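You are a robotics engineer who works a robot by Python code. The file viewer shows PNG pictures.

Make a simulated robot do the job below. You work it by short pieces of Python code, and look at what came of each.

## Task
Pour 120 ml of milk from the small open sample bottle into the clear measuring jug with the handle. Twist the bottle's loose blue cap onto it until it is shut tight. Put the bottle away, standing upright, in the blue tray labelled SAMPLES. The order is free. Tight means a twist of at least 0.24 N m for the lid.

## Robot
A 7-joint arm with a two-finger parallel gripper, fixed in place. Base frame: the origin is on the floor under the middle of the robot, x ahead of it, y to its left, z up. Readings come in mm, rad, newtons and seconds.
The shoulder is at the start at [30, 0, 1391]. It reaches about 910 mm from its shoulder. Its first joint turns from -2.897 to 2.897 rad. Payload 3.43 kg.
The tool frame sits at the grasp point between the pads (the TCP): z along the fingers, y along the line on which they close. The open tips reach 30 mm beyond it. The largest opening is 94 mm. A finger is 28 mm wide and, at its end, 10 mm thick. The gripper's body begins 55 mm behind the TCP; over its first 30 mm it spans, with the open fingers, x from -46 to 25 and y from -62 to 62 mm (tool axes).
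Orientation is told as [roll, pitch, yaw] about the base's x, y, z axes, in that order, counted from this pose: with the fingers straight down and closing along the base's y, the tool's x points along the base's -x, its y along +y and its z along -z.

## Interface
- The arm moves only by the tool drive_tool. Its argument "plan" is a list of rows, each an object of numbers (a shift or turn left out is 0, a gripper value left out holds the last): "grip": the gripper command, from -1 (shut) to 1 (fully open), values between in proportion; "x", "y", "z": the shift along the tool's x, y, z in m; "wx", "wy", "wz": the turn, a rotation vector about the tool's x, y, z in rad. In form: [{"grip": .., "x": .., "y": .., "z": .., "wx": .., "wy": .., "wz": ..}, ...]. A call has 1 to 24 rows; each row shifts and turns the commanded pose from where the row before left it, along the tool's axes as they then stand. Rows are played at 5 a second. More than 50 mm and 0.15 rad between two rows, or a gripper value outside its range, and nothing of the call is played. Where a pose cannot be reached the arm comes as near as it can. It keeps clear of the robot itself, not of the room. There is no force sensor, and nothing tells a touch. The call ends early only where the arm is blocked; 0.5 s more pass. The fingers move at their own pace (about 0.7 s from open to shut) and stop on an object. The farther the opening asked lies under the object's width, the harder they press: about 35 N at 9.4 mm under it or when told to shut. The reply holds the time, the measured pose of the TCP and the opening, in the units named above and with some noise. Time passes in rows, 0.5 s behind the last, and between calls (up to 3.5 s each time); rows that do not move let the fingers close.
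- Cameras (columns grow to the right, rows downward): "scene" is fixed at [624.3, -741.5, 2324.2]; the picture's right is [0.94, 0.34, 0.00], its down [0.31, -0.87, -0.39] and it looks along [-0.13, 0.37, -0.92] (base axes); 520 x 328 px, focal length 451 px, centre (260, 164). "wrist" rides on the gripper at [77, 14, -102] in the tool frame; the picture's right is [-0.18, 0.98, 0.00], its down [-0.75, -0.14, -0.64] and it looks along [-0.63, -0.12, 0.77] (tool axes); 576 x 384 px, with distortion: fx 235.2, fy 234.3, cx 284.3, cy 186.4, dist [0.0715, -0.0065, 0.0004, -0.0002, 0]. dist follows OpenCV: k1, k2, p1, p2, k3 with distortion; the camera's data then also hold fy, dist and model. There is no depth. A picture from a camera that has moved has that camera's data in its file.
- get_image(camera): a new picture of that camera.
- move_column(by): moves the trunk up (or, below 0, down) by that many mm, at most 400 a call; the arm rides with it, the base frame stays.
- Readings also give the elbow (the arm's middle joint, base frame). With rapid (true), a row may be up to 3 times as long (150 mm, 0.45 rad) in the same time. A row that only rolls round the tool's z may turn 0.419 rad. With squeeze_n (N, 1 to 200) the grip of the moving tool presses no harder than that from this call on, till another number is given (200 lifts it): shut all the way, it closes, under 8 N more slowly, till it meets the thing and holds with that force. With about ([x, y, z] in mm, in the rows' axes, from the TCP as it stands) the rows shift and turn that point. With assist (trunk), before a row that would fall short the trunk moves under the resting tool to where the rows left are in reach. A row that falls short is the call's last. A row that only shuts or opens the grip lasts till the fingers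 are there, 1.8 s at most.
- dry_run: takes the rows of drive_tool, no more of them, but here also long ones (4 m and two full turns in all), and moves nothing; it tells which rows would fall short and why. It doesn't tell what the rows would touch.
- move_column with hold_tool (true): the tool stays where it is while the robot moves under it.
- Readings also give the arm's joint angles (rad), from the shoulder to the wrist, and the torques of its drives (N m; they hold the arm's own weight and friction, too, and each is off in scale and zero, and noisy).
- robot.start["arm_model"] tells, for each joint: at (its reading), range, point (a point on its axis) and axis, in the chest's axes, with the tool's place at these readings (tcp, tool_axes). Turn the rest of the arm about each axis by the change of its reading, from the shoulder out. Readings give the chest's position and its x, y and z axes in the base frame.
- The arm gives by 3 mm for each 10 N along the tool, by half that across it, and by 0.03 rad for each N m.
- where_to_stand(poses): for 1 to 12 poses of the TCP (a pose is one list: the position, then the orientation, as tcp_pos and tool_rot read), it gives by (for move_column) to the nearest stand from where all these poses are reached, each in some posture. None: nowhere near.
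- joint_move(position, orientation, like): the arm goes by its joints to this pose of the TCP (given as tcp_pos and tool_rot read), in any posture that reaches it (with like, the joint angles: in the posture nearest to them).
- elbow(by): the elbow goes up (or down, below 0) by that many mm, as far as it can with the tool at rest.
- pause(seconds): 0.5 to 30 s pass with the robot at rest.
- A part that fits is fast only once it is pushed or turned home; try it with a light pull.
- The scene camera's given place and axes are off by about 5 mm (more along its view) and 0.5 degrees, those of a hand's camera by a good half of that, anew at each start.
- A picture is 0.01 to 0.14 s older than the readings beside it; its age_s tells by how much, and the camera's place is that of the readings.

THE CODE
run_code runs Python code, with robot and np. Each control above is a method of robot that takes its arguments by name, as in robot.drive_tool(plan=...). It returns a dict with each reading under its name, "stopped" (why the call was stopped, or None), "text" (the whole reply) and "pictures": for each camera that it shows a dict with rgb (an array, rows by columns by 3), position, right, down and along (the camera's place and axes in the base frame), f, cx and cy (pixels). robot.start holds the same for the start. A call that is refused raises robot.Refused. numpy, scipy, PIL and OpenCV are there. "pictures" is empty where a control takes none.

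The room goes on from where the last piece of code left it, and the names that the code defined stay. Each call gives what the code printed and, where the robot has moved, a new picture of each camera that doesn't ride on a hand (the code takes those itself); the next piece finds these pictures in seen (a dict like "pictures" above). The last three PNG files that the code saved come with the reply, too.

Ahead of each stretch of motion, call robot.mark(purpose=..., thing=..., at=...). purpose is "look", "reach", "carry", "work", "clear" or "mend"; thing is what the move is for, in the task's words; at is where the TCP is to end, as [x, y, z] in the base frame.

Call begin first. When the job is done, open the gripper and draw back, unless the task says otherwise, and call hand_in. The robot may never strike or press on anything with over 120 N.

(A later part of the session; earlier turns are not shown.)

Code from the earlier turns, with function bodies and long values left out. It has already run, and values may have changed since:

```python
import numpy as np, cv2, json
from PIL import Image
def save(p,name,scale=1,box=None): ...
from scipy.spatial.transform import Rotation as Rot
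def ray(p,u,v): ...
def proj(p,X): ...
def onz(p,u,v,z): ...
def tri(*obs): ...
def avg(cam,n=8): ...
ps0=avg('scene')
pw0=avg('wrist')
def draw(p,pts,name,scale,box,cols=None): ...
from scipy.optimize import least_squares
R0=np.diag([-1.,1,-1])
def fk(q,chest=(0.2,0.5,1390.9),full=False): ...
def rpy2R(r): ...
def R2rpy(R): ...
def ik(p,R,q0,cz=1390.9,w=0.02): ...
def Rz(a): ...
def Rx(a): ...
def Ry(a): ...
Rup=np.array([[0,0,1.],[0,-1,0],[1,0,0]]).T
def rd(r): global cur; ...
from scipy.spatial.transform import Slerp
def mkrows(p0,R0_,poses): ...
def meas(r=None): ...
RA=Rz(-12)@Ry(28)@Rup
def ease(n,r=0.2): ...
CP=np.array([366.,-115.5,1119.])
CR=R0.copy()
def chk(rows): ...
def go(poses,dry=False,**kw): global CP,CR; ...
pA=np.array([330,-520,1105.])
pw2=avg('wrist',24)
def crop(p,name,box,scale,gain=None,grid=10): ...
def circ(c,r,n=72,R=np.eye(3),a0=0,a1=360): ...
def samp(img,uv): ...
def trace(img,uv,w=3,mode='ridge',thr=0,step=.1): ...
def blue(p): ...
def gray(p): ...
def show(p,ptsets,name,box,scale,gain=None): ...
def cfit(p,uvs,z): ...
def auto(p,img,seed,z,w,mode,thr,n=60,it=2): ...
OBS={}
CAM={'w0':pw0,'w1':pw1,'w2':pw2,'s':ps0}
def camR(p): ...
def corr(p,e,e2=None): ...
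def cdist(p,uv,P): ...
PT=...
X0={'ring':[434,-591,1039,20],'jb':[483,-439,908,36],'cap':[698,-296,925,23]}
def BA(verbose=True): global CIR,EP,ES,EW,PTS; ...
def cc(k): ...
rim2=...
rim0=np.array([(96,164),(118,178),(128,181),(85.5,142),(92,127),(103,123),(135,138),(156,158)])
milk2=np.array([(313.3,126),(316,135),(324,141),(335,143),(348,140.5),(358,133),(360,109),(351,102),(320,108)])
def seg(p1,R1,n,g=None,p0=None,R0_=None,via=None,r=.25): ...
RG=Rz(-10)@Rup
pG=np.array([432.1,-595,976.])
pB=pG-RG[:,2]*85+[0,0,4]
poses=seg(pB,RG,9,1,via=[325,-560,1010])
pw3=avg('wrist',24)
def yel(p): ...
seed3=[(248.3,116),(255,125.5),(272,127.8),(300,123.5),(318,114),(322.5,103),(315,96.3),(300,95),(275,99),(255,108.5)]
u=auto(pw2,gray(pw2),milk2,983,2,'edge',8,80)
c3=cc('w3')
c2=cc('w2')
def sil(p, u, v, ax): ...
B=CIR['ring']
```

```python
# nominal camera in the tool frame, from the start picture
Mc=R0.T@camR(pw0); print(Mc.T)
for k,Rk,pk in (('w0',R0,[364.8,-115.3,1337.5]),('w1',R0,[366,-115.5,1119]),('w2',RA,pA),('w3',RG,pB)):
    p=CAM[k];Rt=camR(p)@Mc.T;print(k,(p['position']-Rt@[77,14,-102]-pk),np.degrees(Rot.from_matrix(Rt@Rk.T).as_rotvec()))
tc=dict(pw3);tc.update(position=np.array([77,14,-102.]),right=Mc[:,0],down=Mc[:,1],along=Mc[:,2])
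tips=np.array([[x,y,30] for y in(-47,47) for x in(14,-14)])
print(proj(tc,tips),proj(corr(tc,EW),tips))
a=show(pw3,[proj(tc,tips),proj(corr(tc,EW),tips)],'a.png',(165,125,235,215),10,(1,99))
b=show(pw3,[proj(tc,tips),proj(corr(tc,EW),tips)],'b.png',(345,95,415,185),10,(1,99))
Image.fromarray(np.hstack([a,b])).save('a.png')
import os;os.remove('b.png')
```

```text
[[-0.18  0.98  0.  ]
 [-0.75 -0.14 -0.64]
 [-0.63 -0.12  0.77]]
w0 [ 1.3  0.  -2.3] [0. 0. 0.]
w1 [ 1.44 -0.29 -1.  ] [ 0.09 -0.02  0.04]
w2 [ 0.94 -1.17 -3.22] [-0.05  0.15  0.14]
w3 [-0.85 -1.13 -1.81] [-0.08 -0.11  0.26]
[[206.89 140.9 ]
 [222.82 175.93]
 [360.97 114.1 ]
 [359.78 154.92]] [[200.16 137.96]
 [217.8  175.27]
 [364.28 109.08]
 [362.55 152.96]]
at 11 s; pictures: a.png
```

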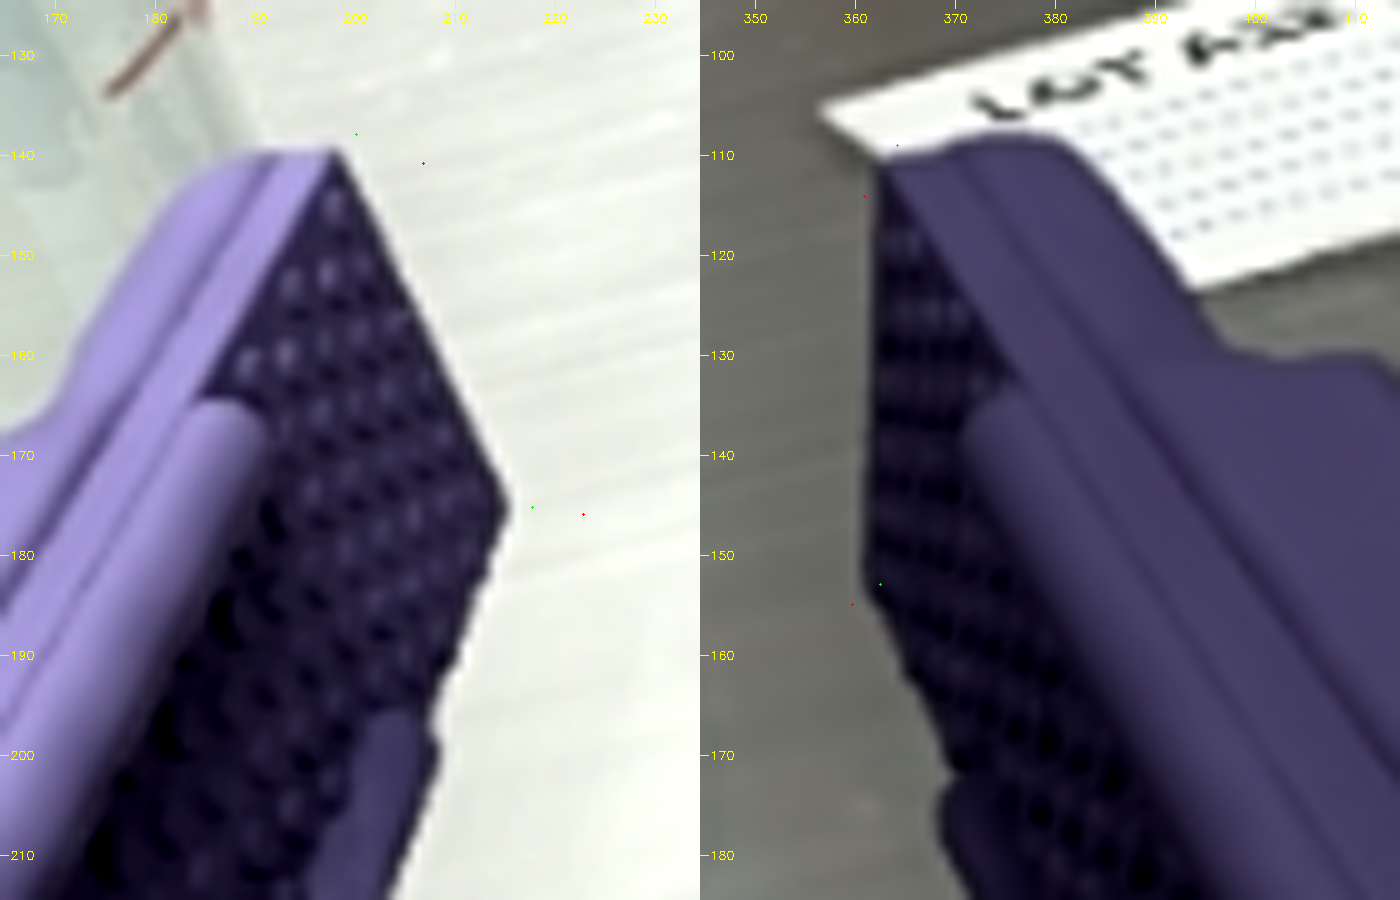

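```python
TIPS=np.array([(198.1,139.2),(215.3,174.9),(362.2,110.3),(360.9,152.8)])
def BA(verbose=True):
    global EW,ES,EP,CIR,PTS
    wn=[k for k in CAM if k!='s'];cn=list(X0);pn=list(PT)
    x0=np.r_[np.zeros(12+6*len(wn)),np.ravel([X0[k] for k in cn]),np.ravel([tri(*[(CAM[c],*uv) for c,uv in PT[k].items()])[0] for k in pn]),48,14,30]
    def un(x):
        ew,es=x[:6],x[6:12];i=12;ep={k:x[i+6*j:i+6*j+6] for j,k in enumerate(wn)};i+=6*len(wn)
        ci={k:x[i+4*j:i+4*j+4] for j,k in enumerate(cn)};i+=4*len(cn);pt={k:x[i+3*j:i+3*j+3] for j,k in enumerate(pn)}
        return ew,es,ep,ci,pt
    def f(x,det=False):
        ew,es,ep,ci,pt=un(x);C={k:corr(CAM[k],ew,ep[k]) for k in wn};C['s']=corr(ps0,es);r={}
        r['pr']=np.r_[ew[:3]/[3,3,5],ew[3:]/5,es[:3]/[5,5,10],es[3:]/9,np.ravel([np.r_[e[:3]/1.2,e[3:]/2] for e in ep.values()]),(x[-3]-48)/1.5,(x[-2]-14)/.4,(x[-1]-30)/1]
        r['tips']=(proj(corr(tc,ew),[[a*x[-2],b*x[-3],x[-1]] for b in(-1,1) for a in(1,-1)])-TIPS).ravel()/.4
        for (o,c),uv in OBS.items(): r[o,c]=cdist(C[c],uv,circ(ci[o][:3],ci[o][3],240))/(.5 if o=='milk' else .25)*np.sqrt(min(1,10/len(uv)))
        for k in pn:
            for c,uv in PT[k].items(): r[k,c]=(proj(C[c],pt[k])[0]-uv)/.35
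        r['flat']=(np.array([pt[k][2] for k in('c2','c3','c4')])-pt['c1'][2])/.3
        r['ax']=(ci['milk'][:2]-ci['ring'][:2])/.3
        if det: return r
        return np.concatenate(list(r.values()))
    s=least_squares(f,x0,loss='soft_l1',f_scale=2,x_scale=1.0)
    EW,ES,EP,CIR,PTS=un(s.x);sd=un(np.sqrt(np.diag(np.linalg.inv(s.jac.T@s.jac))))
    if verbose:
        print('ew',EW,sd[0],'\nes',ES,s.x[-3:]);print(EP)
        for k in cn: print(k,CIR[k],sd[3][k])
        print(PTS);print({k:round(float(np.sqrt((v**2).mean())),2) for k,v in f(s.x,True).items()})
u=OBS['milk','w2'];OBS['milk','w2']=u[u[:,0]>320]
BA()
def toolpose(pc,ew=None):
    t=corr(tc,EW if ew is None else ew);Rt=camR(pc)@camR(t).T;return pc['position']-Rt@t['position'],Rt
tp,tR=toolpose(cc('w3'));print(tp,tp-pB,tR.T@(CIR['ring'][:3]-tp),tR.T@(CIR['milk'][:3]-tp))
```

```text
ew [ 2.11  0.21  5.14 -1.    1.43  0.21] [0.29 0.62 2.21 1.49 1.55 1.76] 
es [-1.25  1.18  3.97 -6.38 -3.31  3.97] [48.34 13.86 30.08]
{'w0': array([-0.  , -0.07,  0.97, -0.11,  0.11, -0.11]), 'w1': array([-1.04, -0.12,  0.06, -0.34,  0.6 , -1.01]), 'w2': array([-0.27, -0.23, -0.59, -0.67,  0.27,  1.3 ]), 'w3': array([ 1.51,  0.5 , -0.31,  0.45,  0.58, -1.27])}
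ring [ 434.88 -597.73 1032.01   19.15] [1.58 0.95 1.71 0.1 ]
jb [ 486.05 -448.15  900.06   40.13] [1.57 0.85 1.86 0.14]
cap [ 698.84 -301.1   915.69   20.75] [1.97 0.97 2.11 0.17]
milk [ 434.97 -597.72  977.71   30.12] [1.6  0.97 1.74 0.23]
{'c1': array([ 570.82, -713.93,  903.86]), 'c2': array([ 576.37, -841.77,  903.99]), 'c3': array([ 499.53, -844.37,  903.88]), 'c4': array([ 494.65, -717.02,  903.78])}
{'pr': 0.45, 'tips': 0.27, ('ring', 'w2'): 0.19, ('ring', 'w0'): 0.25, ('ring', 's'): 0.27, ('jb', 'w2'): 0.24, ('jb', 'w1'): 0.26, ('jb', 'w0'): 0.3, ('cap', 'w2'): 1.19, ('cap', 'w0'): 0.68, ('cap', 's'): 0.5, ('ring', 'w3'): 0.59, ('milk', 'w3'): 0.29, ('milk', 'w2'): 0.21, ('c1', 'w2'): 0.22, ('c1', 'w0'): 1.01, ('c1', 'w3'): 0.44, ('c2', 'w2'): 0.21, ('c2', 'w0'): 0.84, ('c2', 'w3'): 0.42, ('c3', 'w2'): 0.21, ('c3', 'w0'): 0.47, ('c3', 'w3'): 0.14, ('c4', 'w2'): 0.77, ('c4', 'w0'): 0.89, 'flat': 0.29, 'ax': 0.2}
[ 349.01 -580.96  977.82] [ 0.62 -0.72 -2.18] [54.06  1.92 87.55] [-0.23  1.86 87.56]
at 11 s; pictures: none, as the robot has not moved
```

```python
print(proj(corr(tc,EW),circ([63,0,-2],19,8,R=Ry(90))))
pG=pB+RG[:,2]*89.5+RG[:,1]*1.9; pG[2]=971.5
print(pG)
robot.mark(purpose='reach',thing='sample bottle',at=pG.round().tolist())
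poses=seg(pG,RG,7,1,r=.35)+[(pG,RG,1),(pG,RG,-1)]
go(poses,squeeze_n=25)
pw4=avg('wrist',24);save(pw4,'w4.png',2.5)
```

```text
[[236.5   45.02]
 [283.77  31.44]
 [300.43  21.2 ]
 [283.83  20.25]
 [250.69  26.22]
 [215.57  35.58]
 [191.86  45.15]
 [196.42  50.22]]
[ 436.2  -597.65  971.5 ]
t 15.7 tcp [435.5, -597.4, 969.8] rot [-2.274, 1.568, 0.697] gap 67.0 stopped None 
 q [1.246, 1.353, 0.04, 1.134, 1.967, 1.244, 0.578] tau [0.84, -26.92, 2.59, -6.98, 0.88, 1.39, 0.09] chest 1172.2
 err [-0.7  0.3 -1.7] [ 0.1  -0.12  0.23]
at 16 s; pictures: scene, w4.png
```

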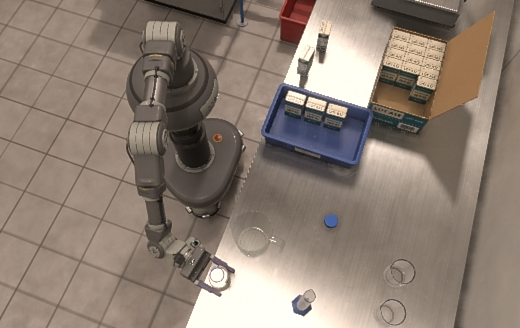

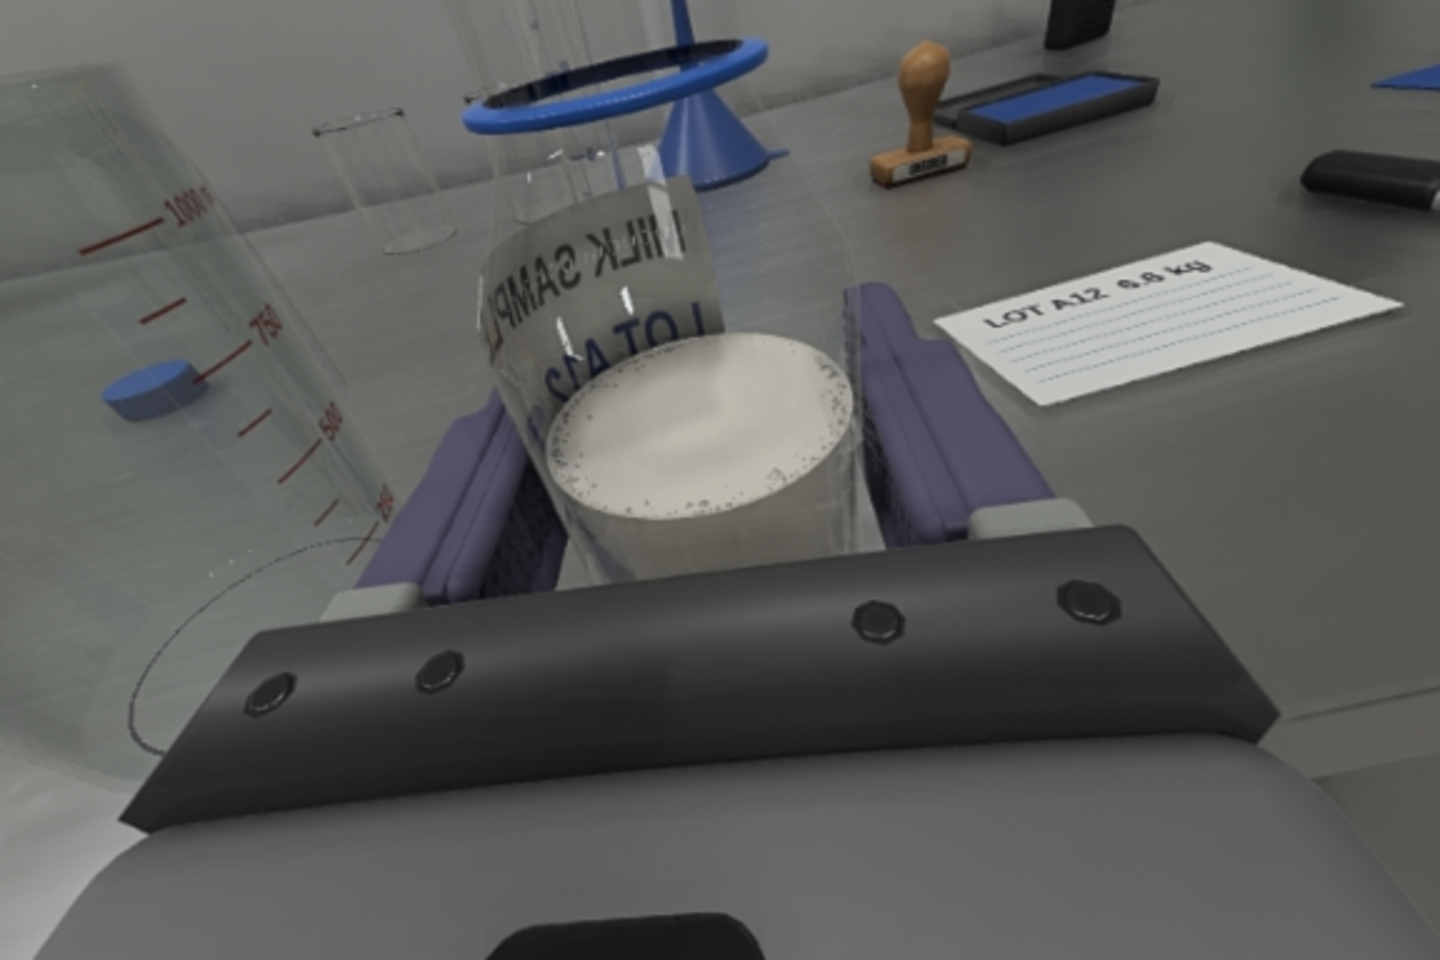

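```python
_=crop(pw4,'a.png',(175,5,360,130),7,(1,99))
_=crop(pw4,'b.png',(185,110,365,240),7,(1,99))
_=crop(pw4,'c.png',(20,65,180,240),6,(1,99))
```

```text
at 16 s; pictures: a.png, b.png, c.png
```

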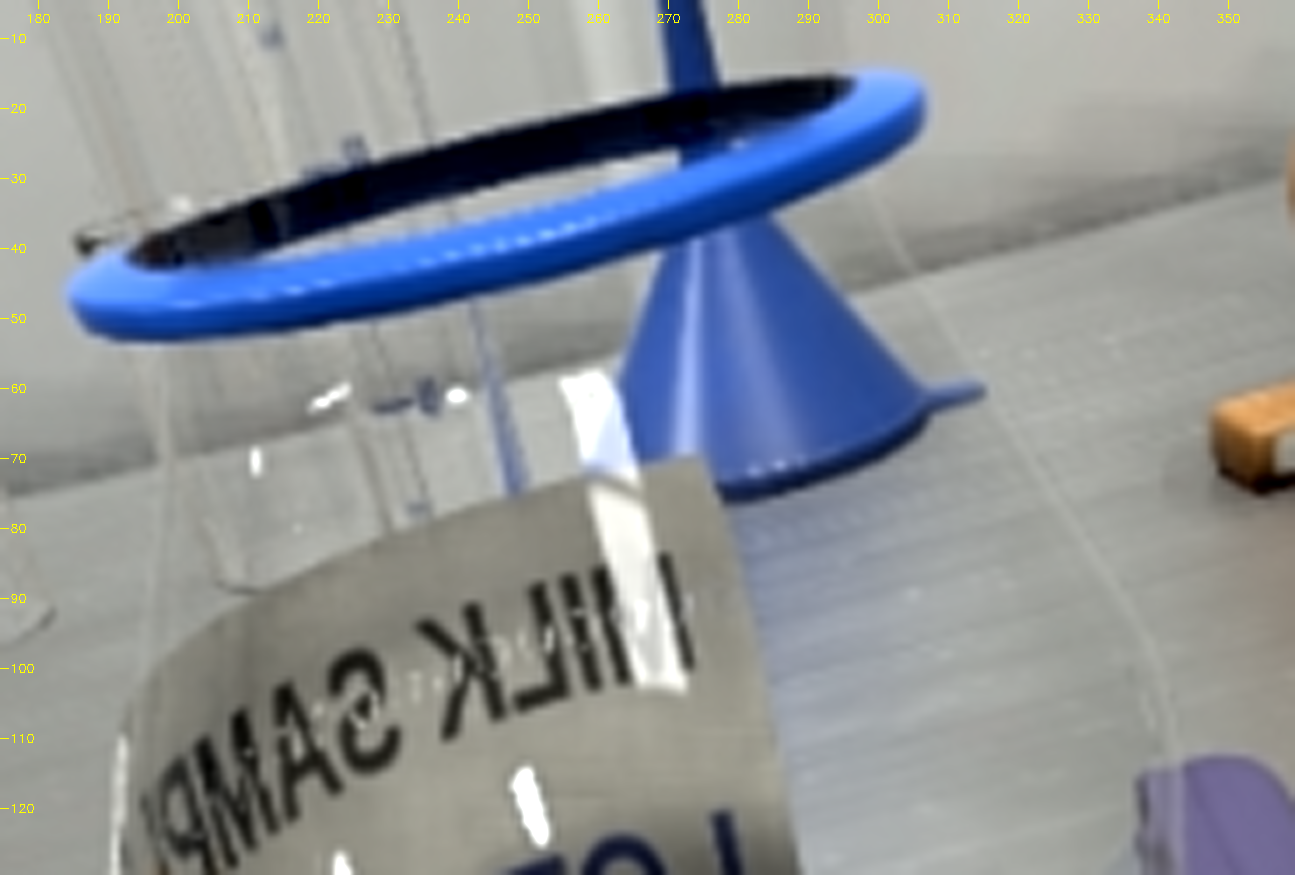

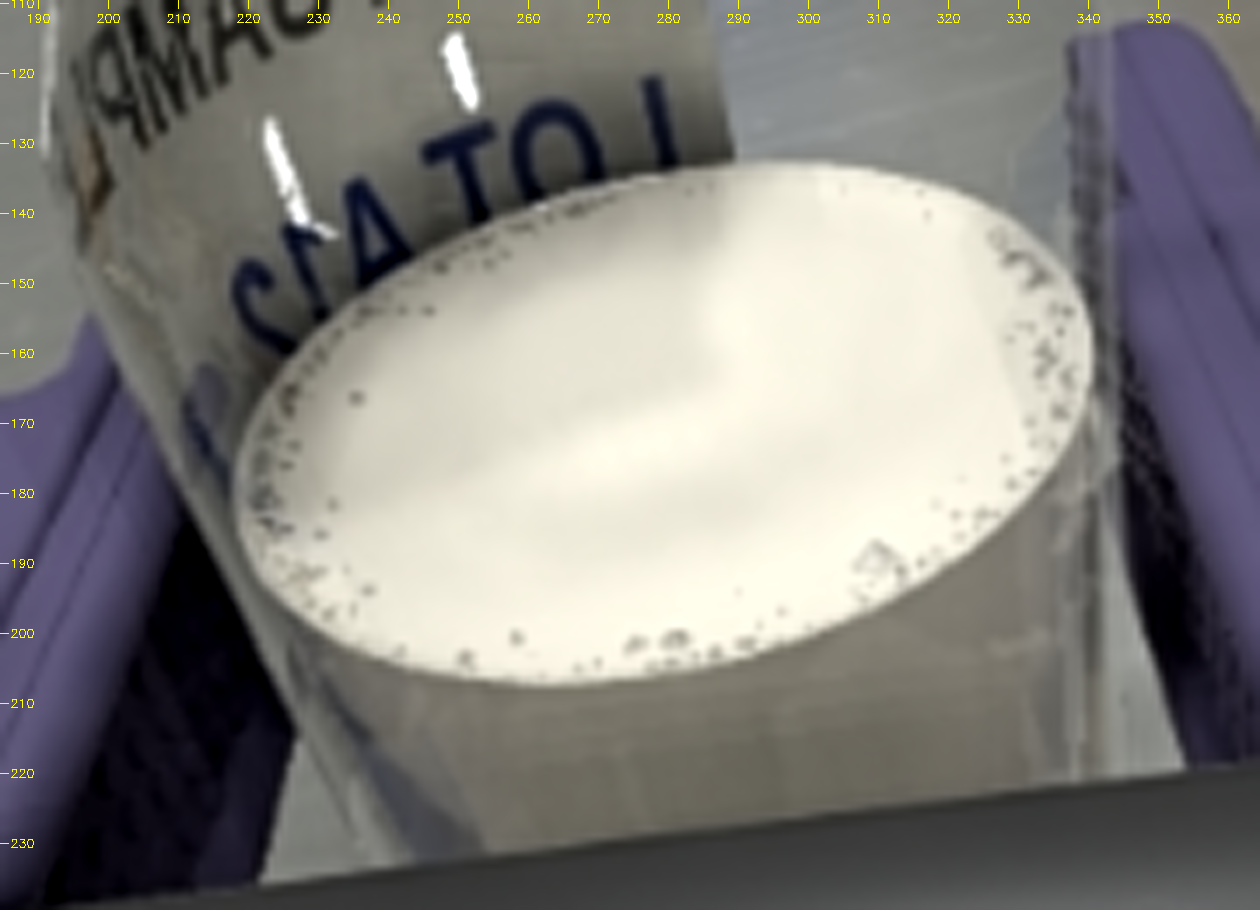

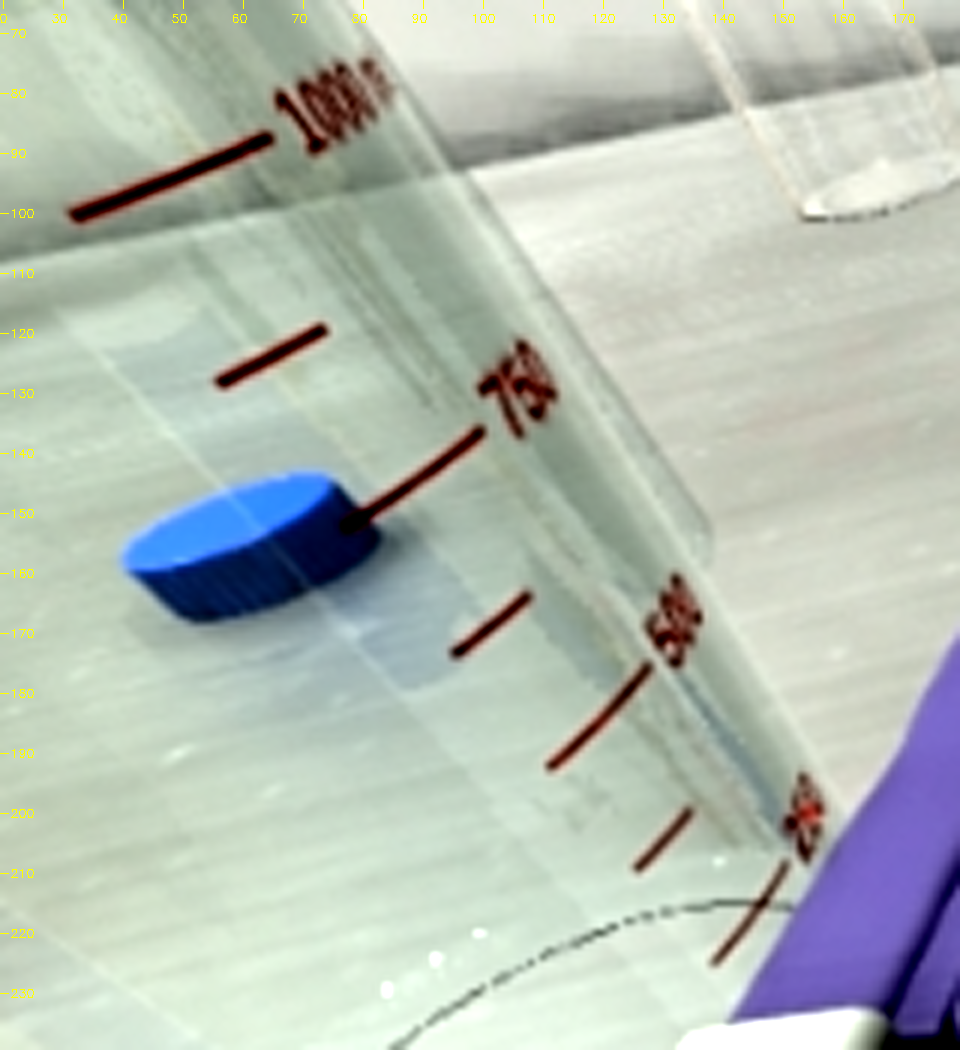

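```python
CAM['w4']=pw4
_=crop(pw4,'a.png',(365,88,570,170),6)
c4=corr(pw4,EW)
u=trace(-gray(pw4),proj(c4,circ(CIR['jb'][:3],CIR['jb'][3],120)),4,'ridge',6)
OBS['jb','w4']=u[(u[:,1]<300)&(u[:,0]<140)&((u[:,1]<228)|(u[:,0]<62+(285-u[:,1])*.9))]
OBS['cap','w4']=np.array([(39.7,157.3),(45,151.5),(55,146),(69,143.2),(75.3,145),(73,149.3),(62,155.8),(50,159.3),(43,159.5)])
m4=auto(pw4,gray(pw4),[(218,180),(235,202),(265,207.5),(310,197),(340.7,160),(325,137.5),(297,132.5),(250,142.5)],977.7,1.6,'edge',8,120)
OBS['milk','w4']=m4
OBS['ring','w4']=np.array([(189.5,46.2),(200,48.1),(220,46.0),(240,42.1),(260,37),(280,30.3),(295,24),(302,19),(270,21.7),(250,25.4),(230,30.4),(210,36.5)])
for nm,a,b in [('250a',(138,225.3),(41,191)),('250b',(150.8,207.8),(47.8,199.2)),('375a',(125.3,209.7),(31,198)),('375b',(134.7,199.5),(35,203.2)),('500a',(110.5,192.7),(20.5,205.3)),('500b',(127.8,175.2),(28.2,214.2)),('625a',(94.7,173.7),(10.7,212.8)),('625b',(108,163.6),(15,217.8))]:
    PT[nm]={'w4':a,'w1':b}
_=show(pw4,[OBS['jb','w4'],m4,OBS['ring','w4'],proj(c4,circ(CIR['ring'][:3],CIR['ring'][3])),proj(c4,circ(CIR['milk'][:3],CIR['milk'][3]))],'b.png',(30,0,370,320),4)
print(proj(c4,[PTS[k] for k in('c1','c2','c3','c4')]))
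```

```text
[[372.34 127.75]
 [483.55  95.28]
 [563.36 121.05]
 [415.96 162.5 ]]
at 16 s; pictures: a.png, b.png
```

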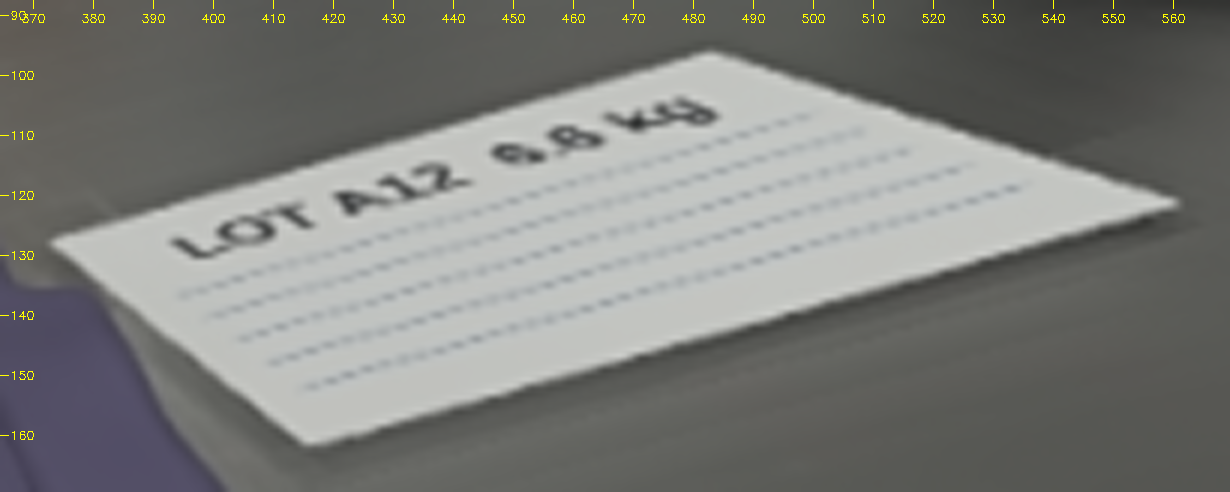

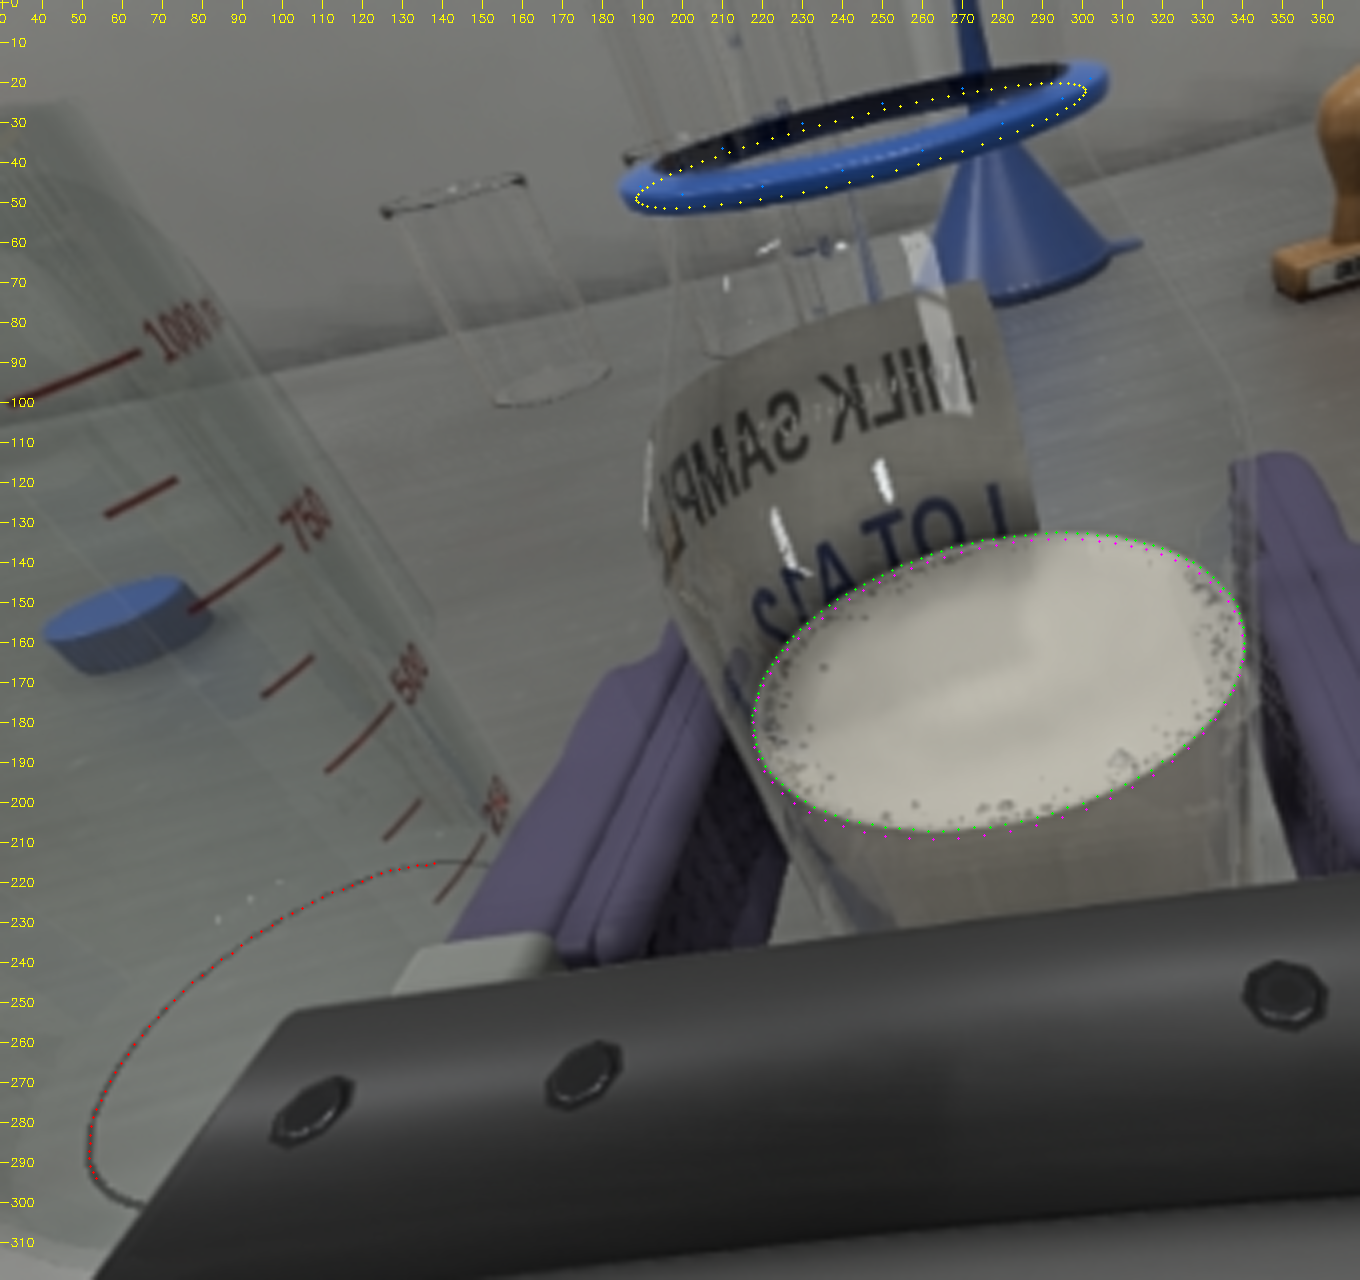

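```python
for k,uv in dict(c1=(372,128),c2=(483,95.6),c3=(562.5,121.2),c4=(415.7,162)).items(): PT[k]['w4']=uv
BA()
c4=cc('w4');B=CIR['ring'];J=CIR['jb']
for k in PTS:
    if k[0]!='c': print(k,PTS[k][2].round(1),np.linalg.norm(PTS[k][:2]-J[:2]).round(1))
for nm,L_ in dict(right=[(307,19),(299.5,34),(305,44),(313,57),(320,68.5),(328,80),(335,90),(339.5,98),(342,108),(343.5,118),(343.7,140),(343.7,165),(342.7,218)],left=[(184.2,47),(197,55),(198.2,66),(198,75),(196.7,90),(194,103),(191.3,112),(190.2,125),(191.5,135),(195,148),(203,165),(215,188),(226,210),(235,229)],inner=[(336.5,99),(339.5,108),(339.5,200),(339.5,218),(229,205),(243,231)]).items():
    print(nm,[tuple(map(float,sil(c4,u,v,B))) for u,v in L_])
tp,tR=toolpose(c4);print(tp,tp-pG,tR.T@(B[:3]-tp),tR.T@[0,0,1])
```

```text
ew [ 2.1   0.45  4.67 -0.18  1.51  0.1 ] [0.26 0.55 1.96 1.28 1.34 1.64] 
es [-1.35  1.09  1.94 -5.99 -3.15  4.45] [48.48 13.89 30.  ]
{'w0': array([-0.17,  0.1 ,  1.54,  0.2 , -0.64, -0.12]), 'w1': array([-0.69, -0.49, -0.41,  0.1 , -0.26, -1.62]), 'w2': array([-0.13, -0.43, -0.47, -0.05,  0.61,  1.7 ]), 'w3': array([ 1.81,  0.37,  0.06,  1.21,  0.75, -0.77]), 'w4': array([-0.42,  0.51, -0.45, -2.16, -2.54, -0.1 ])}
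ring [ 434.69 -597.72 1032.59   19.16] [1.49 0.75 1.43 0.08]
jb [ 486.05 -448.06  900.34   40.12] [1.46 0.68 1.49 0.13]
cap [ 699.04 -300.86  916.16   21.  ] [1.7  0.87 1.59 0.14]
milk [ 434.79 -597.65  978.33   30.21] [1.51 0.76 1.45 0.17]
{'c1': array([ 570.65, -713.65,  904.4 ]), 'c2': array([ 576.35, -841.62,  904.53]), 'c3': array([ 499.47, -844.19,  904.4 ]), 'c4': array([ 494.69, -716.93,  904.34]), '250a': array([ 464.52, -496.56,  937.73]), '250b': array([ 480.58, -500.57,  937.65]), '375a': array([ 464.04, -497.64,  953.1 ]), '375b': array([ 473.23, -500.37,  952.99]), '500a': array([ 463.37, -498.48,  968.03]), '500b': array([ 479.66, -502.86,  968.16]), '625a': array([ 463.53, -499.05,  981.9 ]), '625b': array([ 472.74, -502.33,  981.82])}
{'pr': 0.54, 'tips': 0.27, ('ring', 'w2'): 0.19, ('ring', 'w0'): 0.25, ('ring', 's'): 0.27, ('jb', 'w2'): 0.25, ('jb', 'w1'): 0.3, ('jb', 'w0'): 0.31, ('cap', 'w2'): 1.26, ('cap', 'w0'): 0.86, ('cap', 's'): 0.48, ('ring', 'w3'): 0.56, ('milk', 'w3'): 0.29, ('milk', 'w2'): 0.25, ('jb', 'w4'): 0.28, ('cap', 'w4'): 3.61, ('milk', 'w4'): 0.12, ('ring', 'w4'): 1.4, ('c1', 'w2'): 0.25, ('c1', 'w0'): 1.08, ('c1', 'w3'): 0.25, ('c1', 'w4'): 0.47, ('c2', 'w2'): 0.15, ('c2', 'w0'): 0.88, ('c2', 'w3'): 0.44, ('c2', 'w4'): 0.07, ('c3', 'w2'): 0.33, ('c3', 'w0'): 0.51, ('c3', 'w3'): 0.12, ('c3', 'w4'): 0.17, ('c4', 'w2'): 0.94, ('c4', 'w0'): 0.73, ('c4', 'w4'): 0.15, ('250a', 'w4'): 0.08, ('250a', 'w1'): 0.17, ('250b', 'w4'): 0.03, ('250b', 'w1'): 0.06, ('375a', 'w4'): 0.04, ('375a', 'w1'): 0.09, ('375b', 'w4'): 0.32, ('375b', 'w1'): 0.75, ('500a', 'w4'): 0.08, ('500a', 'w1'): 0.18, ('500b', 'w4'): 0.36, ('500b', 'w1'): 0.88, ('625a', 'w4'): 0.03, ('625a', 'w1'): 0.07, ('625b', 'w4'): 0.1, ('625b', 'w1'): 0.21, 'flat': 0.28, 'ax': 0.29}
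250a 937.7 53.1
250b 937.7 52.8
375a 953.1 54.2
375b 953.0 53.9
500a 968.0 55.3
500b 968.2 55.2
625a 981.9 55.7
625b 981.8 55.9
right [(-20.9, 1032.4), (-17.9, 1028.9), (-19.4, 1025.8), (-21.7, 1021.5), (-23.8, 1017.5), (-26.4, 1013.4), (-28.8, 1009.6), (-30.4, 1006.6), (-31.2, 1002.7), (-31.7, 998.6), (-31.6, 988.5), (-31.3, 975.2), (-29.8, 937.7)]
left [(20.8, 1032.8), (17.9, 1029.9), (18.9, 1026.8), (20.1, 1024.3), (22.5, 1020.1), (25.2, 1016.4), (27.4, 1013.9), (29.8, 1009.9), (31.0, 1006.3), (32.0, 1001.2), (32.2, 993.1), (32.0, 980.2), (31.9, 965.7), (32.0, 951.3)]
inner [(-29.3, 1006.2), (-30.3, 1002.7), (-28.6, 951.6), (-28.1, 937.1), (29.6, 967.2), (28.7, 946.1)]
[ 436.96 -597.77  969.02] [ 0.76 -0.11 -2.48] [63.58  0.34 -2.08] [ 1. -0.  0.]
at 16 s; pictures: none, as the robot has not moved
```

```python
PZ=np.array([-128.5,-126.5,-123,-33,-28,-24.4,-21,-17.6,-13.8,-9.7,-6.3,-3,1.5]);PR=np.array([25,28.3,30.2,30.2,29.5,28.4,26.4,24.1,21.4,19.2,17.5,16.4,16.4])
hz=np.arange(-128.5,1.5,.1)+.05;hr=np.interp(hz,PZ,PR)
def vol(th,c):
    # volume under the plane  h*cos - s*sin = c  (s toward the lip side; h from the ring's centre)
    th=np.radians(th)
    if abs(th)<1e-6: return (np.pi*hr**2*(hz<c)).sum()*.1/1000
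    s0=np.clip((hz*np.cos(th)-c)/np.sin(th)/hr,-1,1)
    return (hr**2*(np.arccos(s0)-s0*np.sqrt(1-s0**2))).sum()*.1/1000
def vhold(th,r=16.4,h=1.5): return vol(th,h*np.cos(np.radians(th))-r*np.sin(np.radians(th)))
V0=vol(0,CIR['milk'][2]-B[2]);print('V0',V0,'cap',vol(0,2))
for th in range(58,92,2): print(th,round(V0-vhold(th),1),round(V0-vhold(th,17.5),1),round(V0-vhold(th,19),1))
c2=cc('w2');c0=cc('w0');c3=cc('w3');cs=cc('s')
for z in (1040,1045,1050): print(z,cfit(c2,rim2[[0,1,2,3,4,5,6,7,11,12]],z),cfit(c0,rim0,z))
_=show(ps0,[proj(cs,circ([*J[:2],1045],60)),proj(cs,circ(J[:3],J[3])),proj(cs,[[J[0]-d,J[1],1045] for d in(60,70,80)])],'a.png',(215,200,295,270),12,(1,90))
_=show(pw3,[proj(c3,circ([*J[:2],1045],60)),proj(c3,[[J[0]-d,J[1],1045] for d in(60,70,80)])],'b.png',(0,0,200,130),6,(1,99))
```

```text
V0 210.72208932560167 cap 331.9464677479059
58 -66.1 -62.6 -57.6
60 -59.8 -55.9 -50.5
62 -52.7 -48.4 -42.4
64 -44.5 -39.8 -33.2
66 -35.0 -29.8 -22.5
68 -23.8 -18.0 -9.9
70 -10.5 -4.0 4.9
72 4.9 11.9 21.4
74 21.7 28.9 38.8
76 39.1 46.6 56.6
78 56.9 64.4 74.4
80 74.7 82.1 92.1
82 92.3 99.7 109.5
84 109.5 116.8 126.4
86 126.3 133.3 142.5
88 142.3 149.0 157.8
90 157.5 163.8 171.9
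1040 (array([ 492.09, -445.19, 1040.  ]), np.float64(60.59614873522867)) (array([ 484.98, -452.52, 1040.  ]), np.float64(61.24871794345683))
1045 (array([ 485.84, -447.52, 1045.  ]), np.float64(58.84011021765995)) (array([ 482.55, -448.06, 1045.  ]), np.float64(60.47428849913006))
1050 (array([ 479.58, -449.86, 1050.  ]), np.float64(57.0840717000916)) (array([ 480.12, -443.6 , 1050.  ]), np.float64(59.699859054792626))
at 16 s; pictures: a.png, b.png
```

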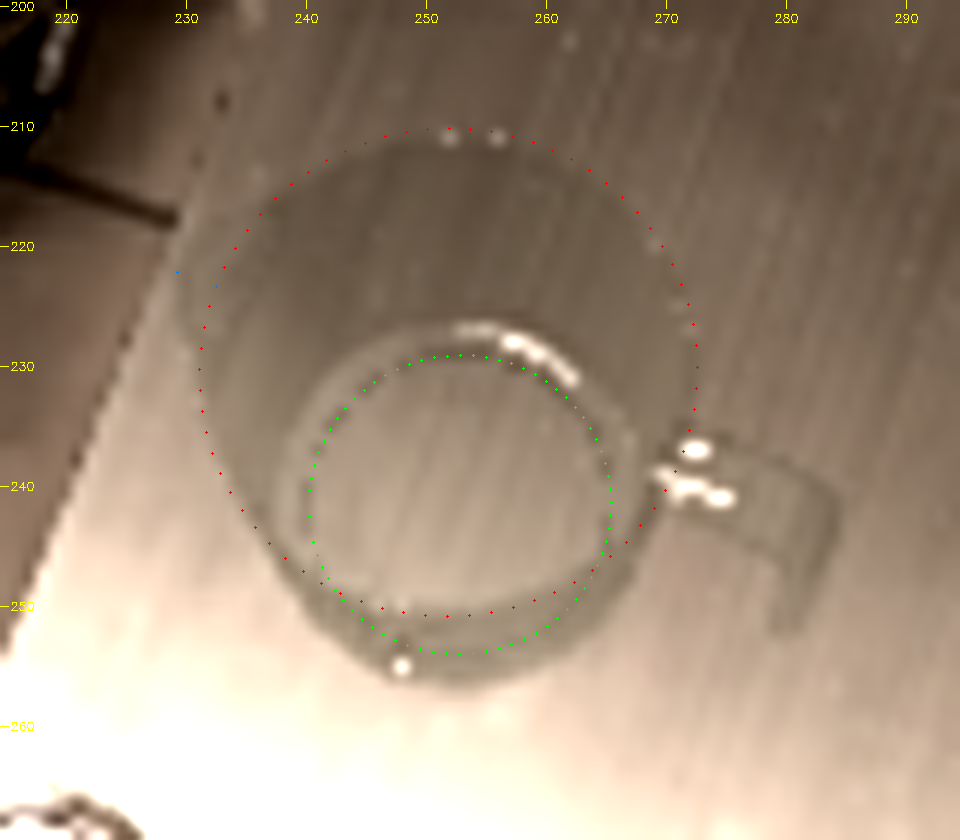

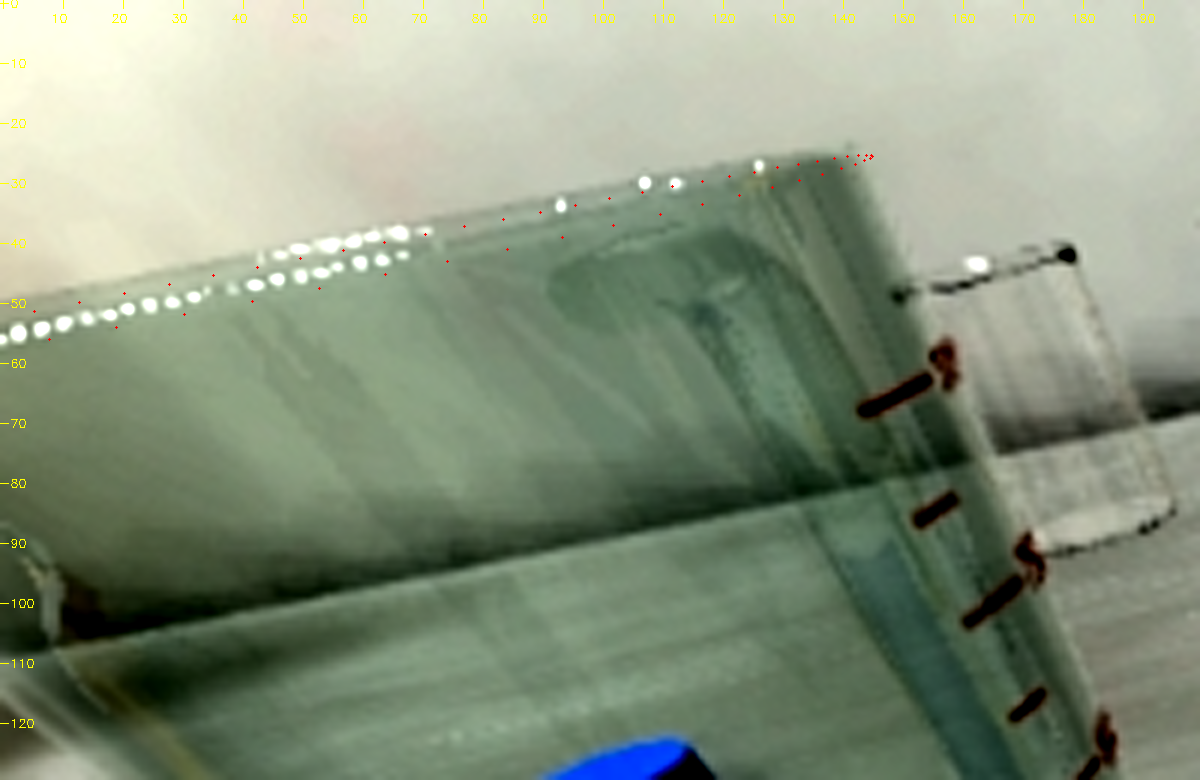

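```python
JC=np.array([485.8,-448.0]);ZR=1046.;ZT=900.3
fw=np.array([np.sin(np.radians(10)),np.cos(np.radians(10)),0]);zt=RG[:,2]
LIP=np.array([65,-17.5,-2.]);RING=tR.T@(B[:3]-tp)
def Rth(th): return Rz(-10)@Rx(-th)@Rup
def box(x,y,z,s=4):
    g=np.array(np.meshgrid(*[np.linspace(a,b,max(2,int((b-a)/s)+1)) for a,b in(x,y,z)])).reshape(3,-1).T
    m=np.zeros(len(g),bool)
    for i,(a,b) in enumerate((x,y,z)): m|=(g[:,i]==a)|(g[:,i]==b)
    return g[m]
def hand(gap): return np.vstack([box((-14,14),(gap/2,gap/2+15),(-55,30)),box((-14,14),(-gap/2-15,-gap/2),(-55,30)),box((-46,25),(-62,62),(-85,-55)),box((-98,-20),(-50,48),(-140,-85)),box((25,105),(-12,40),(-135,-92)),box((-48,48),(-52,52),(-250,-85),8)])
bot=np.vstack([circ(RING+[h,0,0],np.interp(h,PZ,PR)+1.8 if h<-2 else 21,36,R=Ry(90)) for h in np.linspace(-132,1.5,40)])
def rimr(a): return 59.5+11*np.exp(-((np.abs(a)-np.pi)/.33)**2)
aa=np.linspace(-np.pi,np.pi,180)
jugP=np.vstack([np.c_[JC[0]+np.cos(aa)*r_,JC[1]+np.sin(aa)*r_,0*aa+z] for z in np.arange(ZR,900,-3.) for r_ in [59.5-(ZR-z)*.062+(rimr(aa)-59.5)*max(0,1-(ZR-z)/45)]])
from scipy.spatial import cKDTree
JT=cKDTree(jugP)
def clear(P,R,pts):
    W=pts@R.T+P;dj=JT.query(W)[0].min()
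    dt=np.hypot(np.maximum(385-W[:,0],0),np.maximum(W[:,2]-ZT,0)).min()
    return round(dj,1),round(dt,1)
HP=hand(67)
def pourpose(th,f,h):
    R=Rth(th);return np.r_[JC,ZR+h]+fw*f+zt*3-R@LIP,R
def lipfh(th): return np.interp(th,[55,62,70,78,85],[-46,-39,-31,-25,-21]),np.interp(th,[55,62,70,78,85],[56,49,41,34,29])
for th in(55,62,66,70,74,78,82,85,88):
    P,R=pourpose(th,*lipfh(th));print(th,P,clear(P,R,HP),clear(P,R,bot))
SAG=np.array([0,0,3.])
P62,R62=pourpose(62,*lipfh(62))
poses=[]
n=17;s1=ease(n+4,.3)[:n];s1/=s1[-1]
ths=62*np.interp(np.arange(1,n+1),[0,2,3,4,5,13,14,15,16,17],[0,0,1,3.5,7.5,47.5,52,56,59.3,62])/62
for s,th in zip(s1,ths):
    p0=pG-SAG; via=np.r_[p0[:2],P62[2]-5]
    P=(1-s)**2*p0+2*s*(1-s)*via+s*s*P62
    poses.append((P+SAG,Rth(th),-1));print(th.round(1),P.round(),clear(P,Rth(th),HP),clear(P,Rth(th),bot))
print(chk(mkrows(CP,CR,poses)))
```

```text
55 [ 471.75 -556.49 1079.05] (np.float64(10.6), np.float64(81.8)) (np.float64(24.0), np.float64(117.8))
62 [ 472.56 -551.89 1079.94] (np.float64(10.2), np.float64(89.8)) (np.float64(19.5), np.float64(123.8))
66 [ 473.1  -548.82 1080.55] (np.float64(9.8), np.float64(95.0)) (np.float64(17.0), np.float64(127.4))
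70 [ 473.7  -545.44 1081.21] (np.float64(9.2), np.float64(100.7)) (np.float64(14.6), np.float64(131.2))
74 [ 474.17 -542.73 1082.41] (np.float64(9.4), np.float64(107.4)) (np.float64(13.2), np.float64(135.6))
78 [ 474.71 -539.69 1083.6 ] (np.float64(9.4), np.float64(113.1)) (np.float64(11.9), np.float64(140.2))
82 [ 475.18 -537.03 1085.43] (np.float64(9.8), np.float64(117.3)) (np.float64(11.6), np.float64(145.7))
85 [ 475.57 -534.82 1086.77] (np.float64(10.0), np.float64(120.7)) (np.float64(11.4), np.float64(149.9))
88 [ 475.69 -534.12 1090.22] (np.float64(11.6), np.float64(126.4)) (np.float64(13.6), np.float64(156.3))
0.0 [ 436. -598.  971.] (np.float64(51.7), np.float64(23.8)) (np.float64(69.5), np.float64(2.1))
0.0 [ 436. -598.  975.] (np.float64(51.4), np.float64(23.8)) (np.float64(69.2), np.float64(5.8))
1.0 [ 436. -597.  981.] (np.float64(50.8), np.float64(24.0)) (np.float64(68.2), np.float64(11.3))
3.5 [ 437. -597.  989.] (np.float64(49.5), np.float64(24.4)) (np.float64(66.2), np.float64(18.4))
7.5 [ 437. -597.  999.] (np.float64(47.8), np.float64(25.2)) (np.float64(62.9), np.float64(26.9))
12.5 [ 438. -596. 1010.] (np.float64(45.7), np.float64(26.2)) (np.float64(58.5), np.float64(37.0))
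17.5 [ 439. -594. 1022.] (np.float64(43.2), np.float64(29.3)) (np.float64(53.8), np.float64(48.3))
22.5 [ 441. -592. 1033.] (np.float64(40.6), np.float64(34.6)) (np.float64(49.8), np.float64(59.0))
27.5 [ 443. -589. 1042.] (np.float64(37.9), np.float64(41.1)) (np.float64(46.3), np.float64(69.1))
32.5 [ 446. -586. 1051.] (np.float64(35.1), np.float64(48.0)) (np.float64(43.1), np.float64(78.7))
37.5 [ 449. -582. 1058.] (np.float64(32.1), np.float64(55.2)) (np.float64(40.1), np.float64(87.8))
42.5 [ 452. -578. 1065.] (np.float64(29.1), np.float64(62.4)) (np.float64(36.9), np.float64(96.2))
47.5 [ 456. -573. 1070.] (np.float64(25.8), np.float64(69.6)) (np.float64(33.3), np.float64(104.1))
52.0 [ 460. -568. 1074.] (np.float64(22.1), np.float64(76.1)) (np.float64(29.6), np.float64(111.0))
56.0 [ 465. -562. 1077.] (np.float64(17.8), np.float64(81.9)) (np.float64(26.1), np.float64(116.9))
59.3 [ 469. -557. 1079.] (np.float64(13.7), np.float64(86.4)) (np.float64(22.6), np.float64(121.1))
62.0 [ 473. -552. 1080.] (np.float64(10.2), np.float64(89.8)) (np.float64(19.5), np.float64(123.8))
(np.float64(0.012143368240354611), np.float64(0.08726646259971653))
at 16 s; pictures: none, as the robot has not moved
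```

```python
robot.mark(purpose='carry',thing='sample bottle to the measuring jug',at=P62.round().tolist())
go(poses,dry=True)
go(poses)
pw5=avg('wrist',12);save(pw5,'w5.png',2.5)
ps5=avg('scene',24);_=crop(ps5,'s5.png',(190,190,300,300),9)
tp5,tR5=toolpose(corr(pw5,EW));print(tp5,tp5-P62,np.degrees(np.arccos(tR5[2,0])))
```

```text
(np.float64(0.012143368240354611), np.float64(0.08726646259971653))
every row is in reach
t 19.7 tcp [473.0, -551.0, 1080.2] rot [1.572, 0.487, -1.747] gap 1.3 stopped None 
 q [1.087, 1.042, -0.073, 1.443, 2.117, 1.25, -0.497] tau [0.44, -23.79, 0.86, -6.44, 0.57, 0.89, 0.06] chest 1172.9
 err [ 0.4  0.9 -2.7] [-0.11 -0.04 -0.13]
[ 472.83 -552.07 1080.63] [ 0.27 -0.19  0.69] 62.140198405167624
at 20 s; pictures: scene, w5.png, s5.png
```

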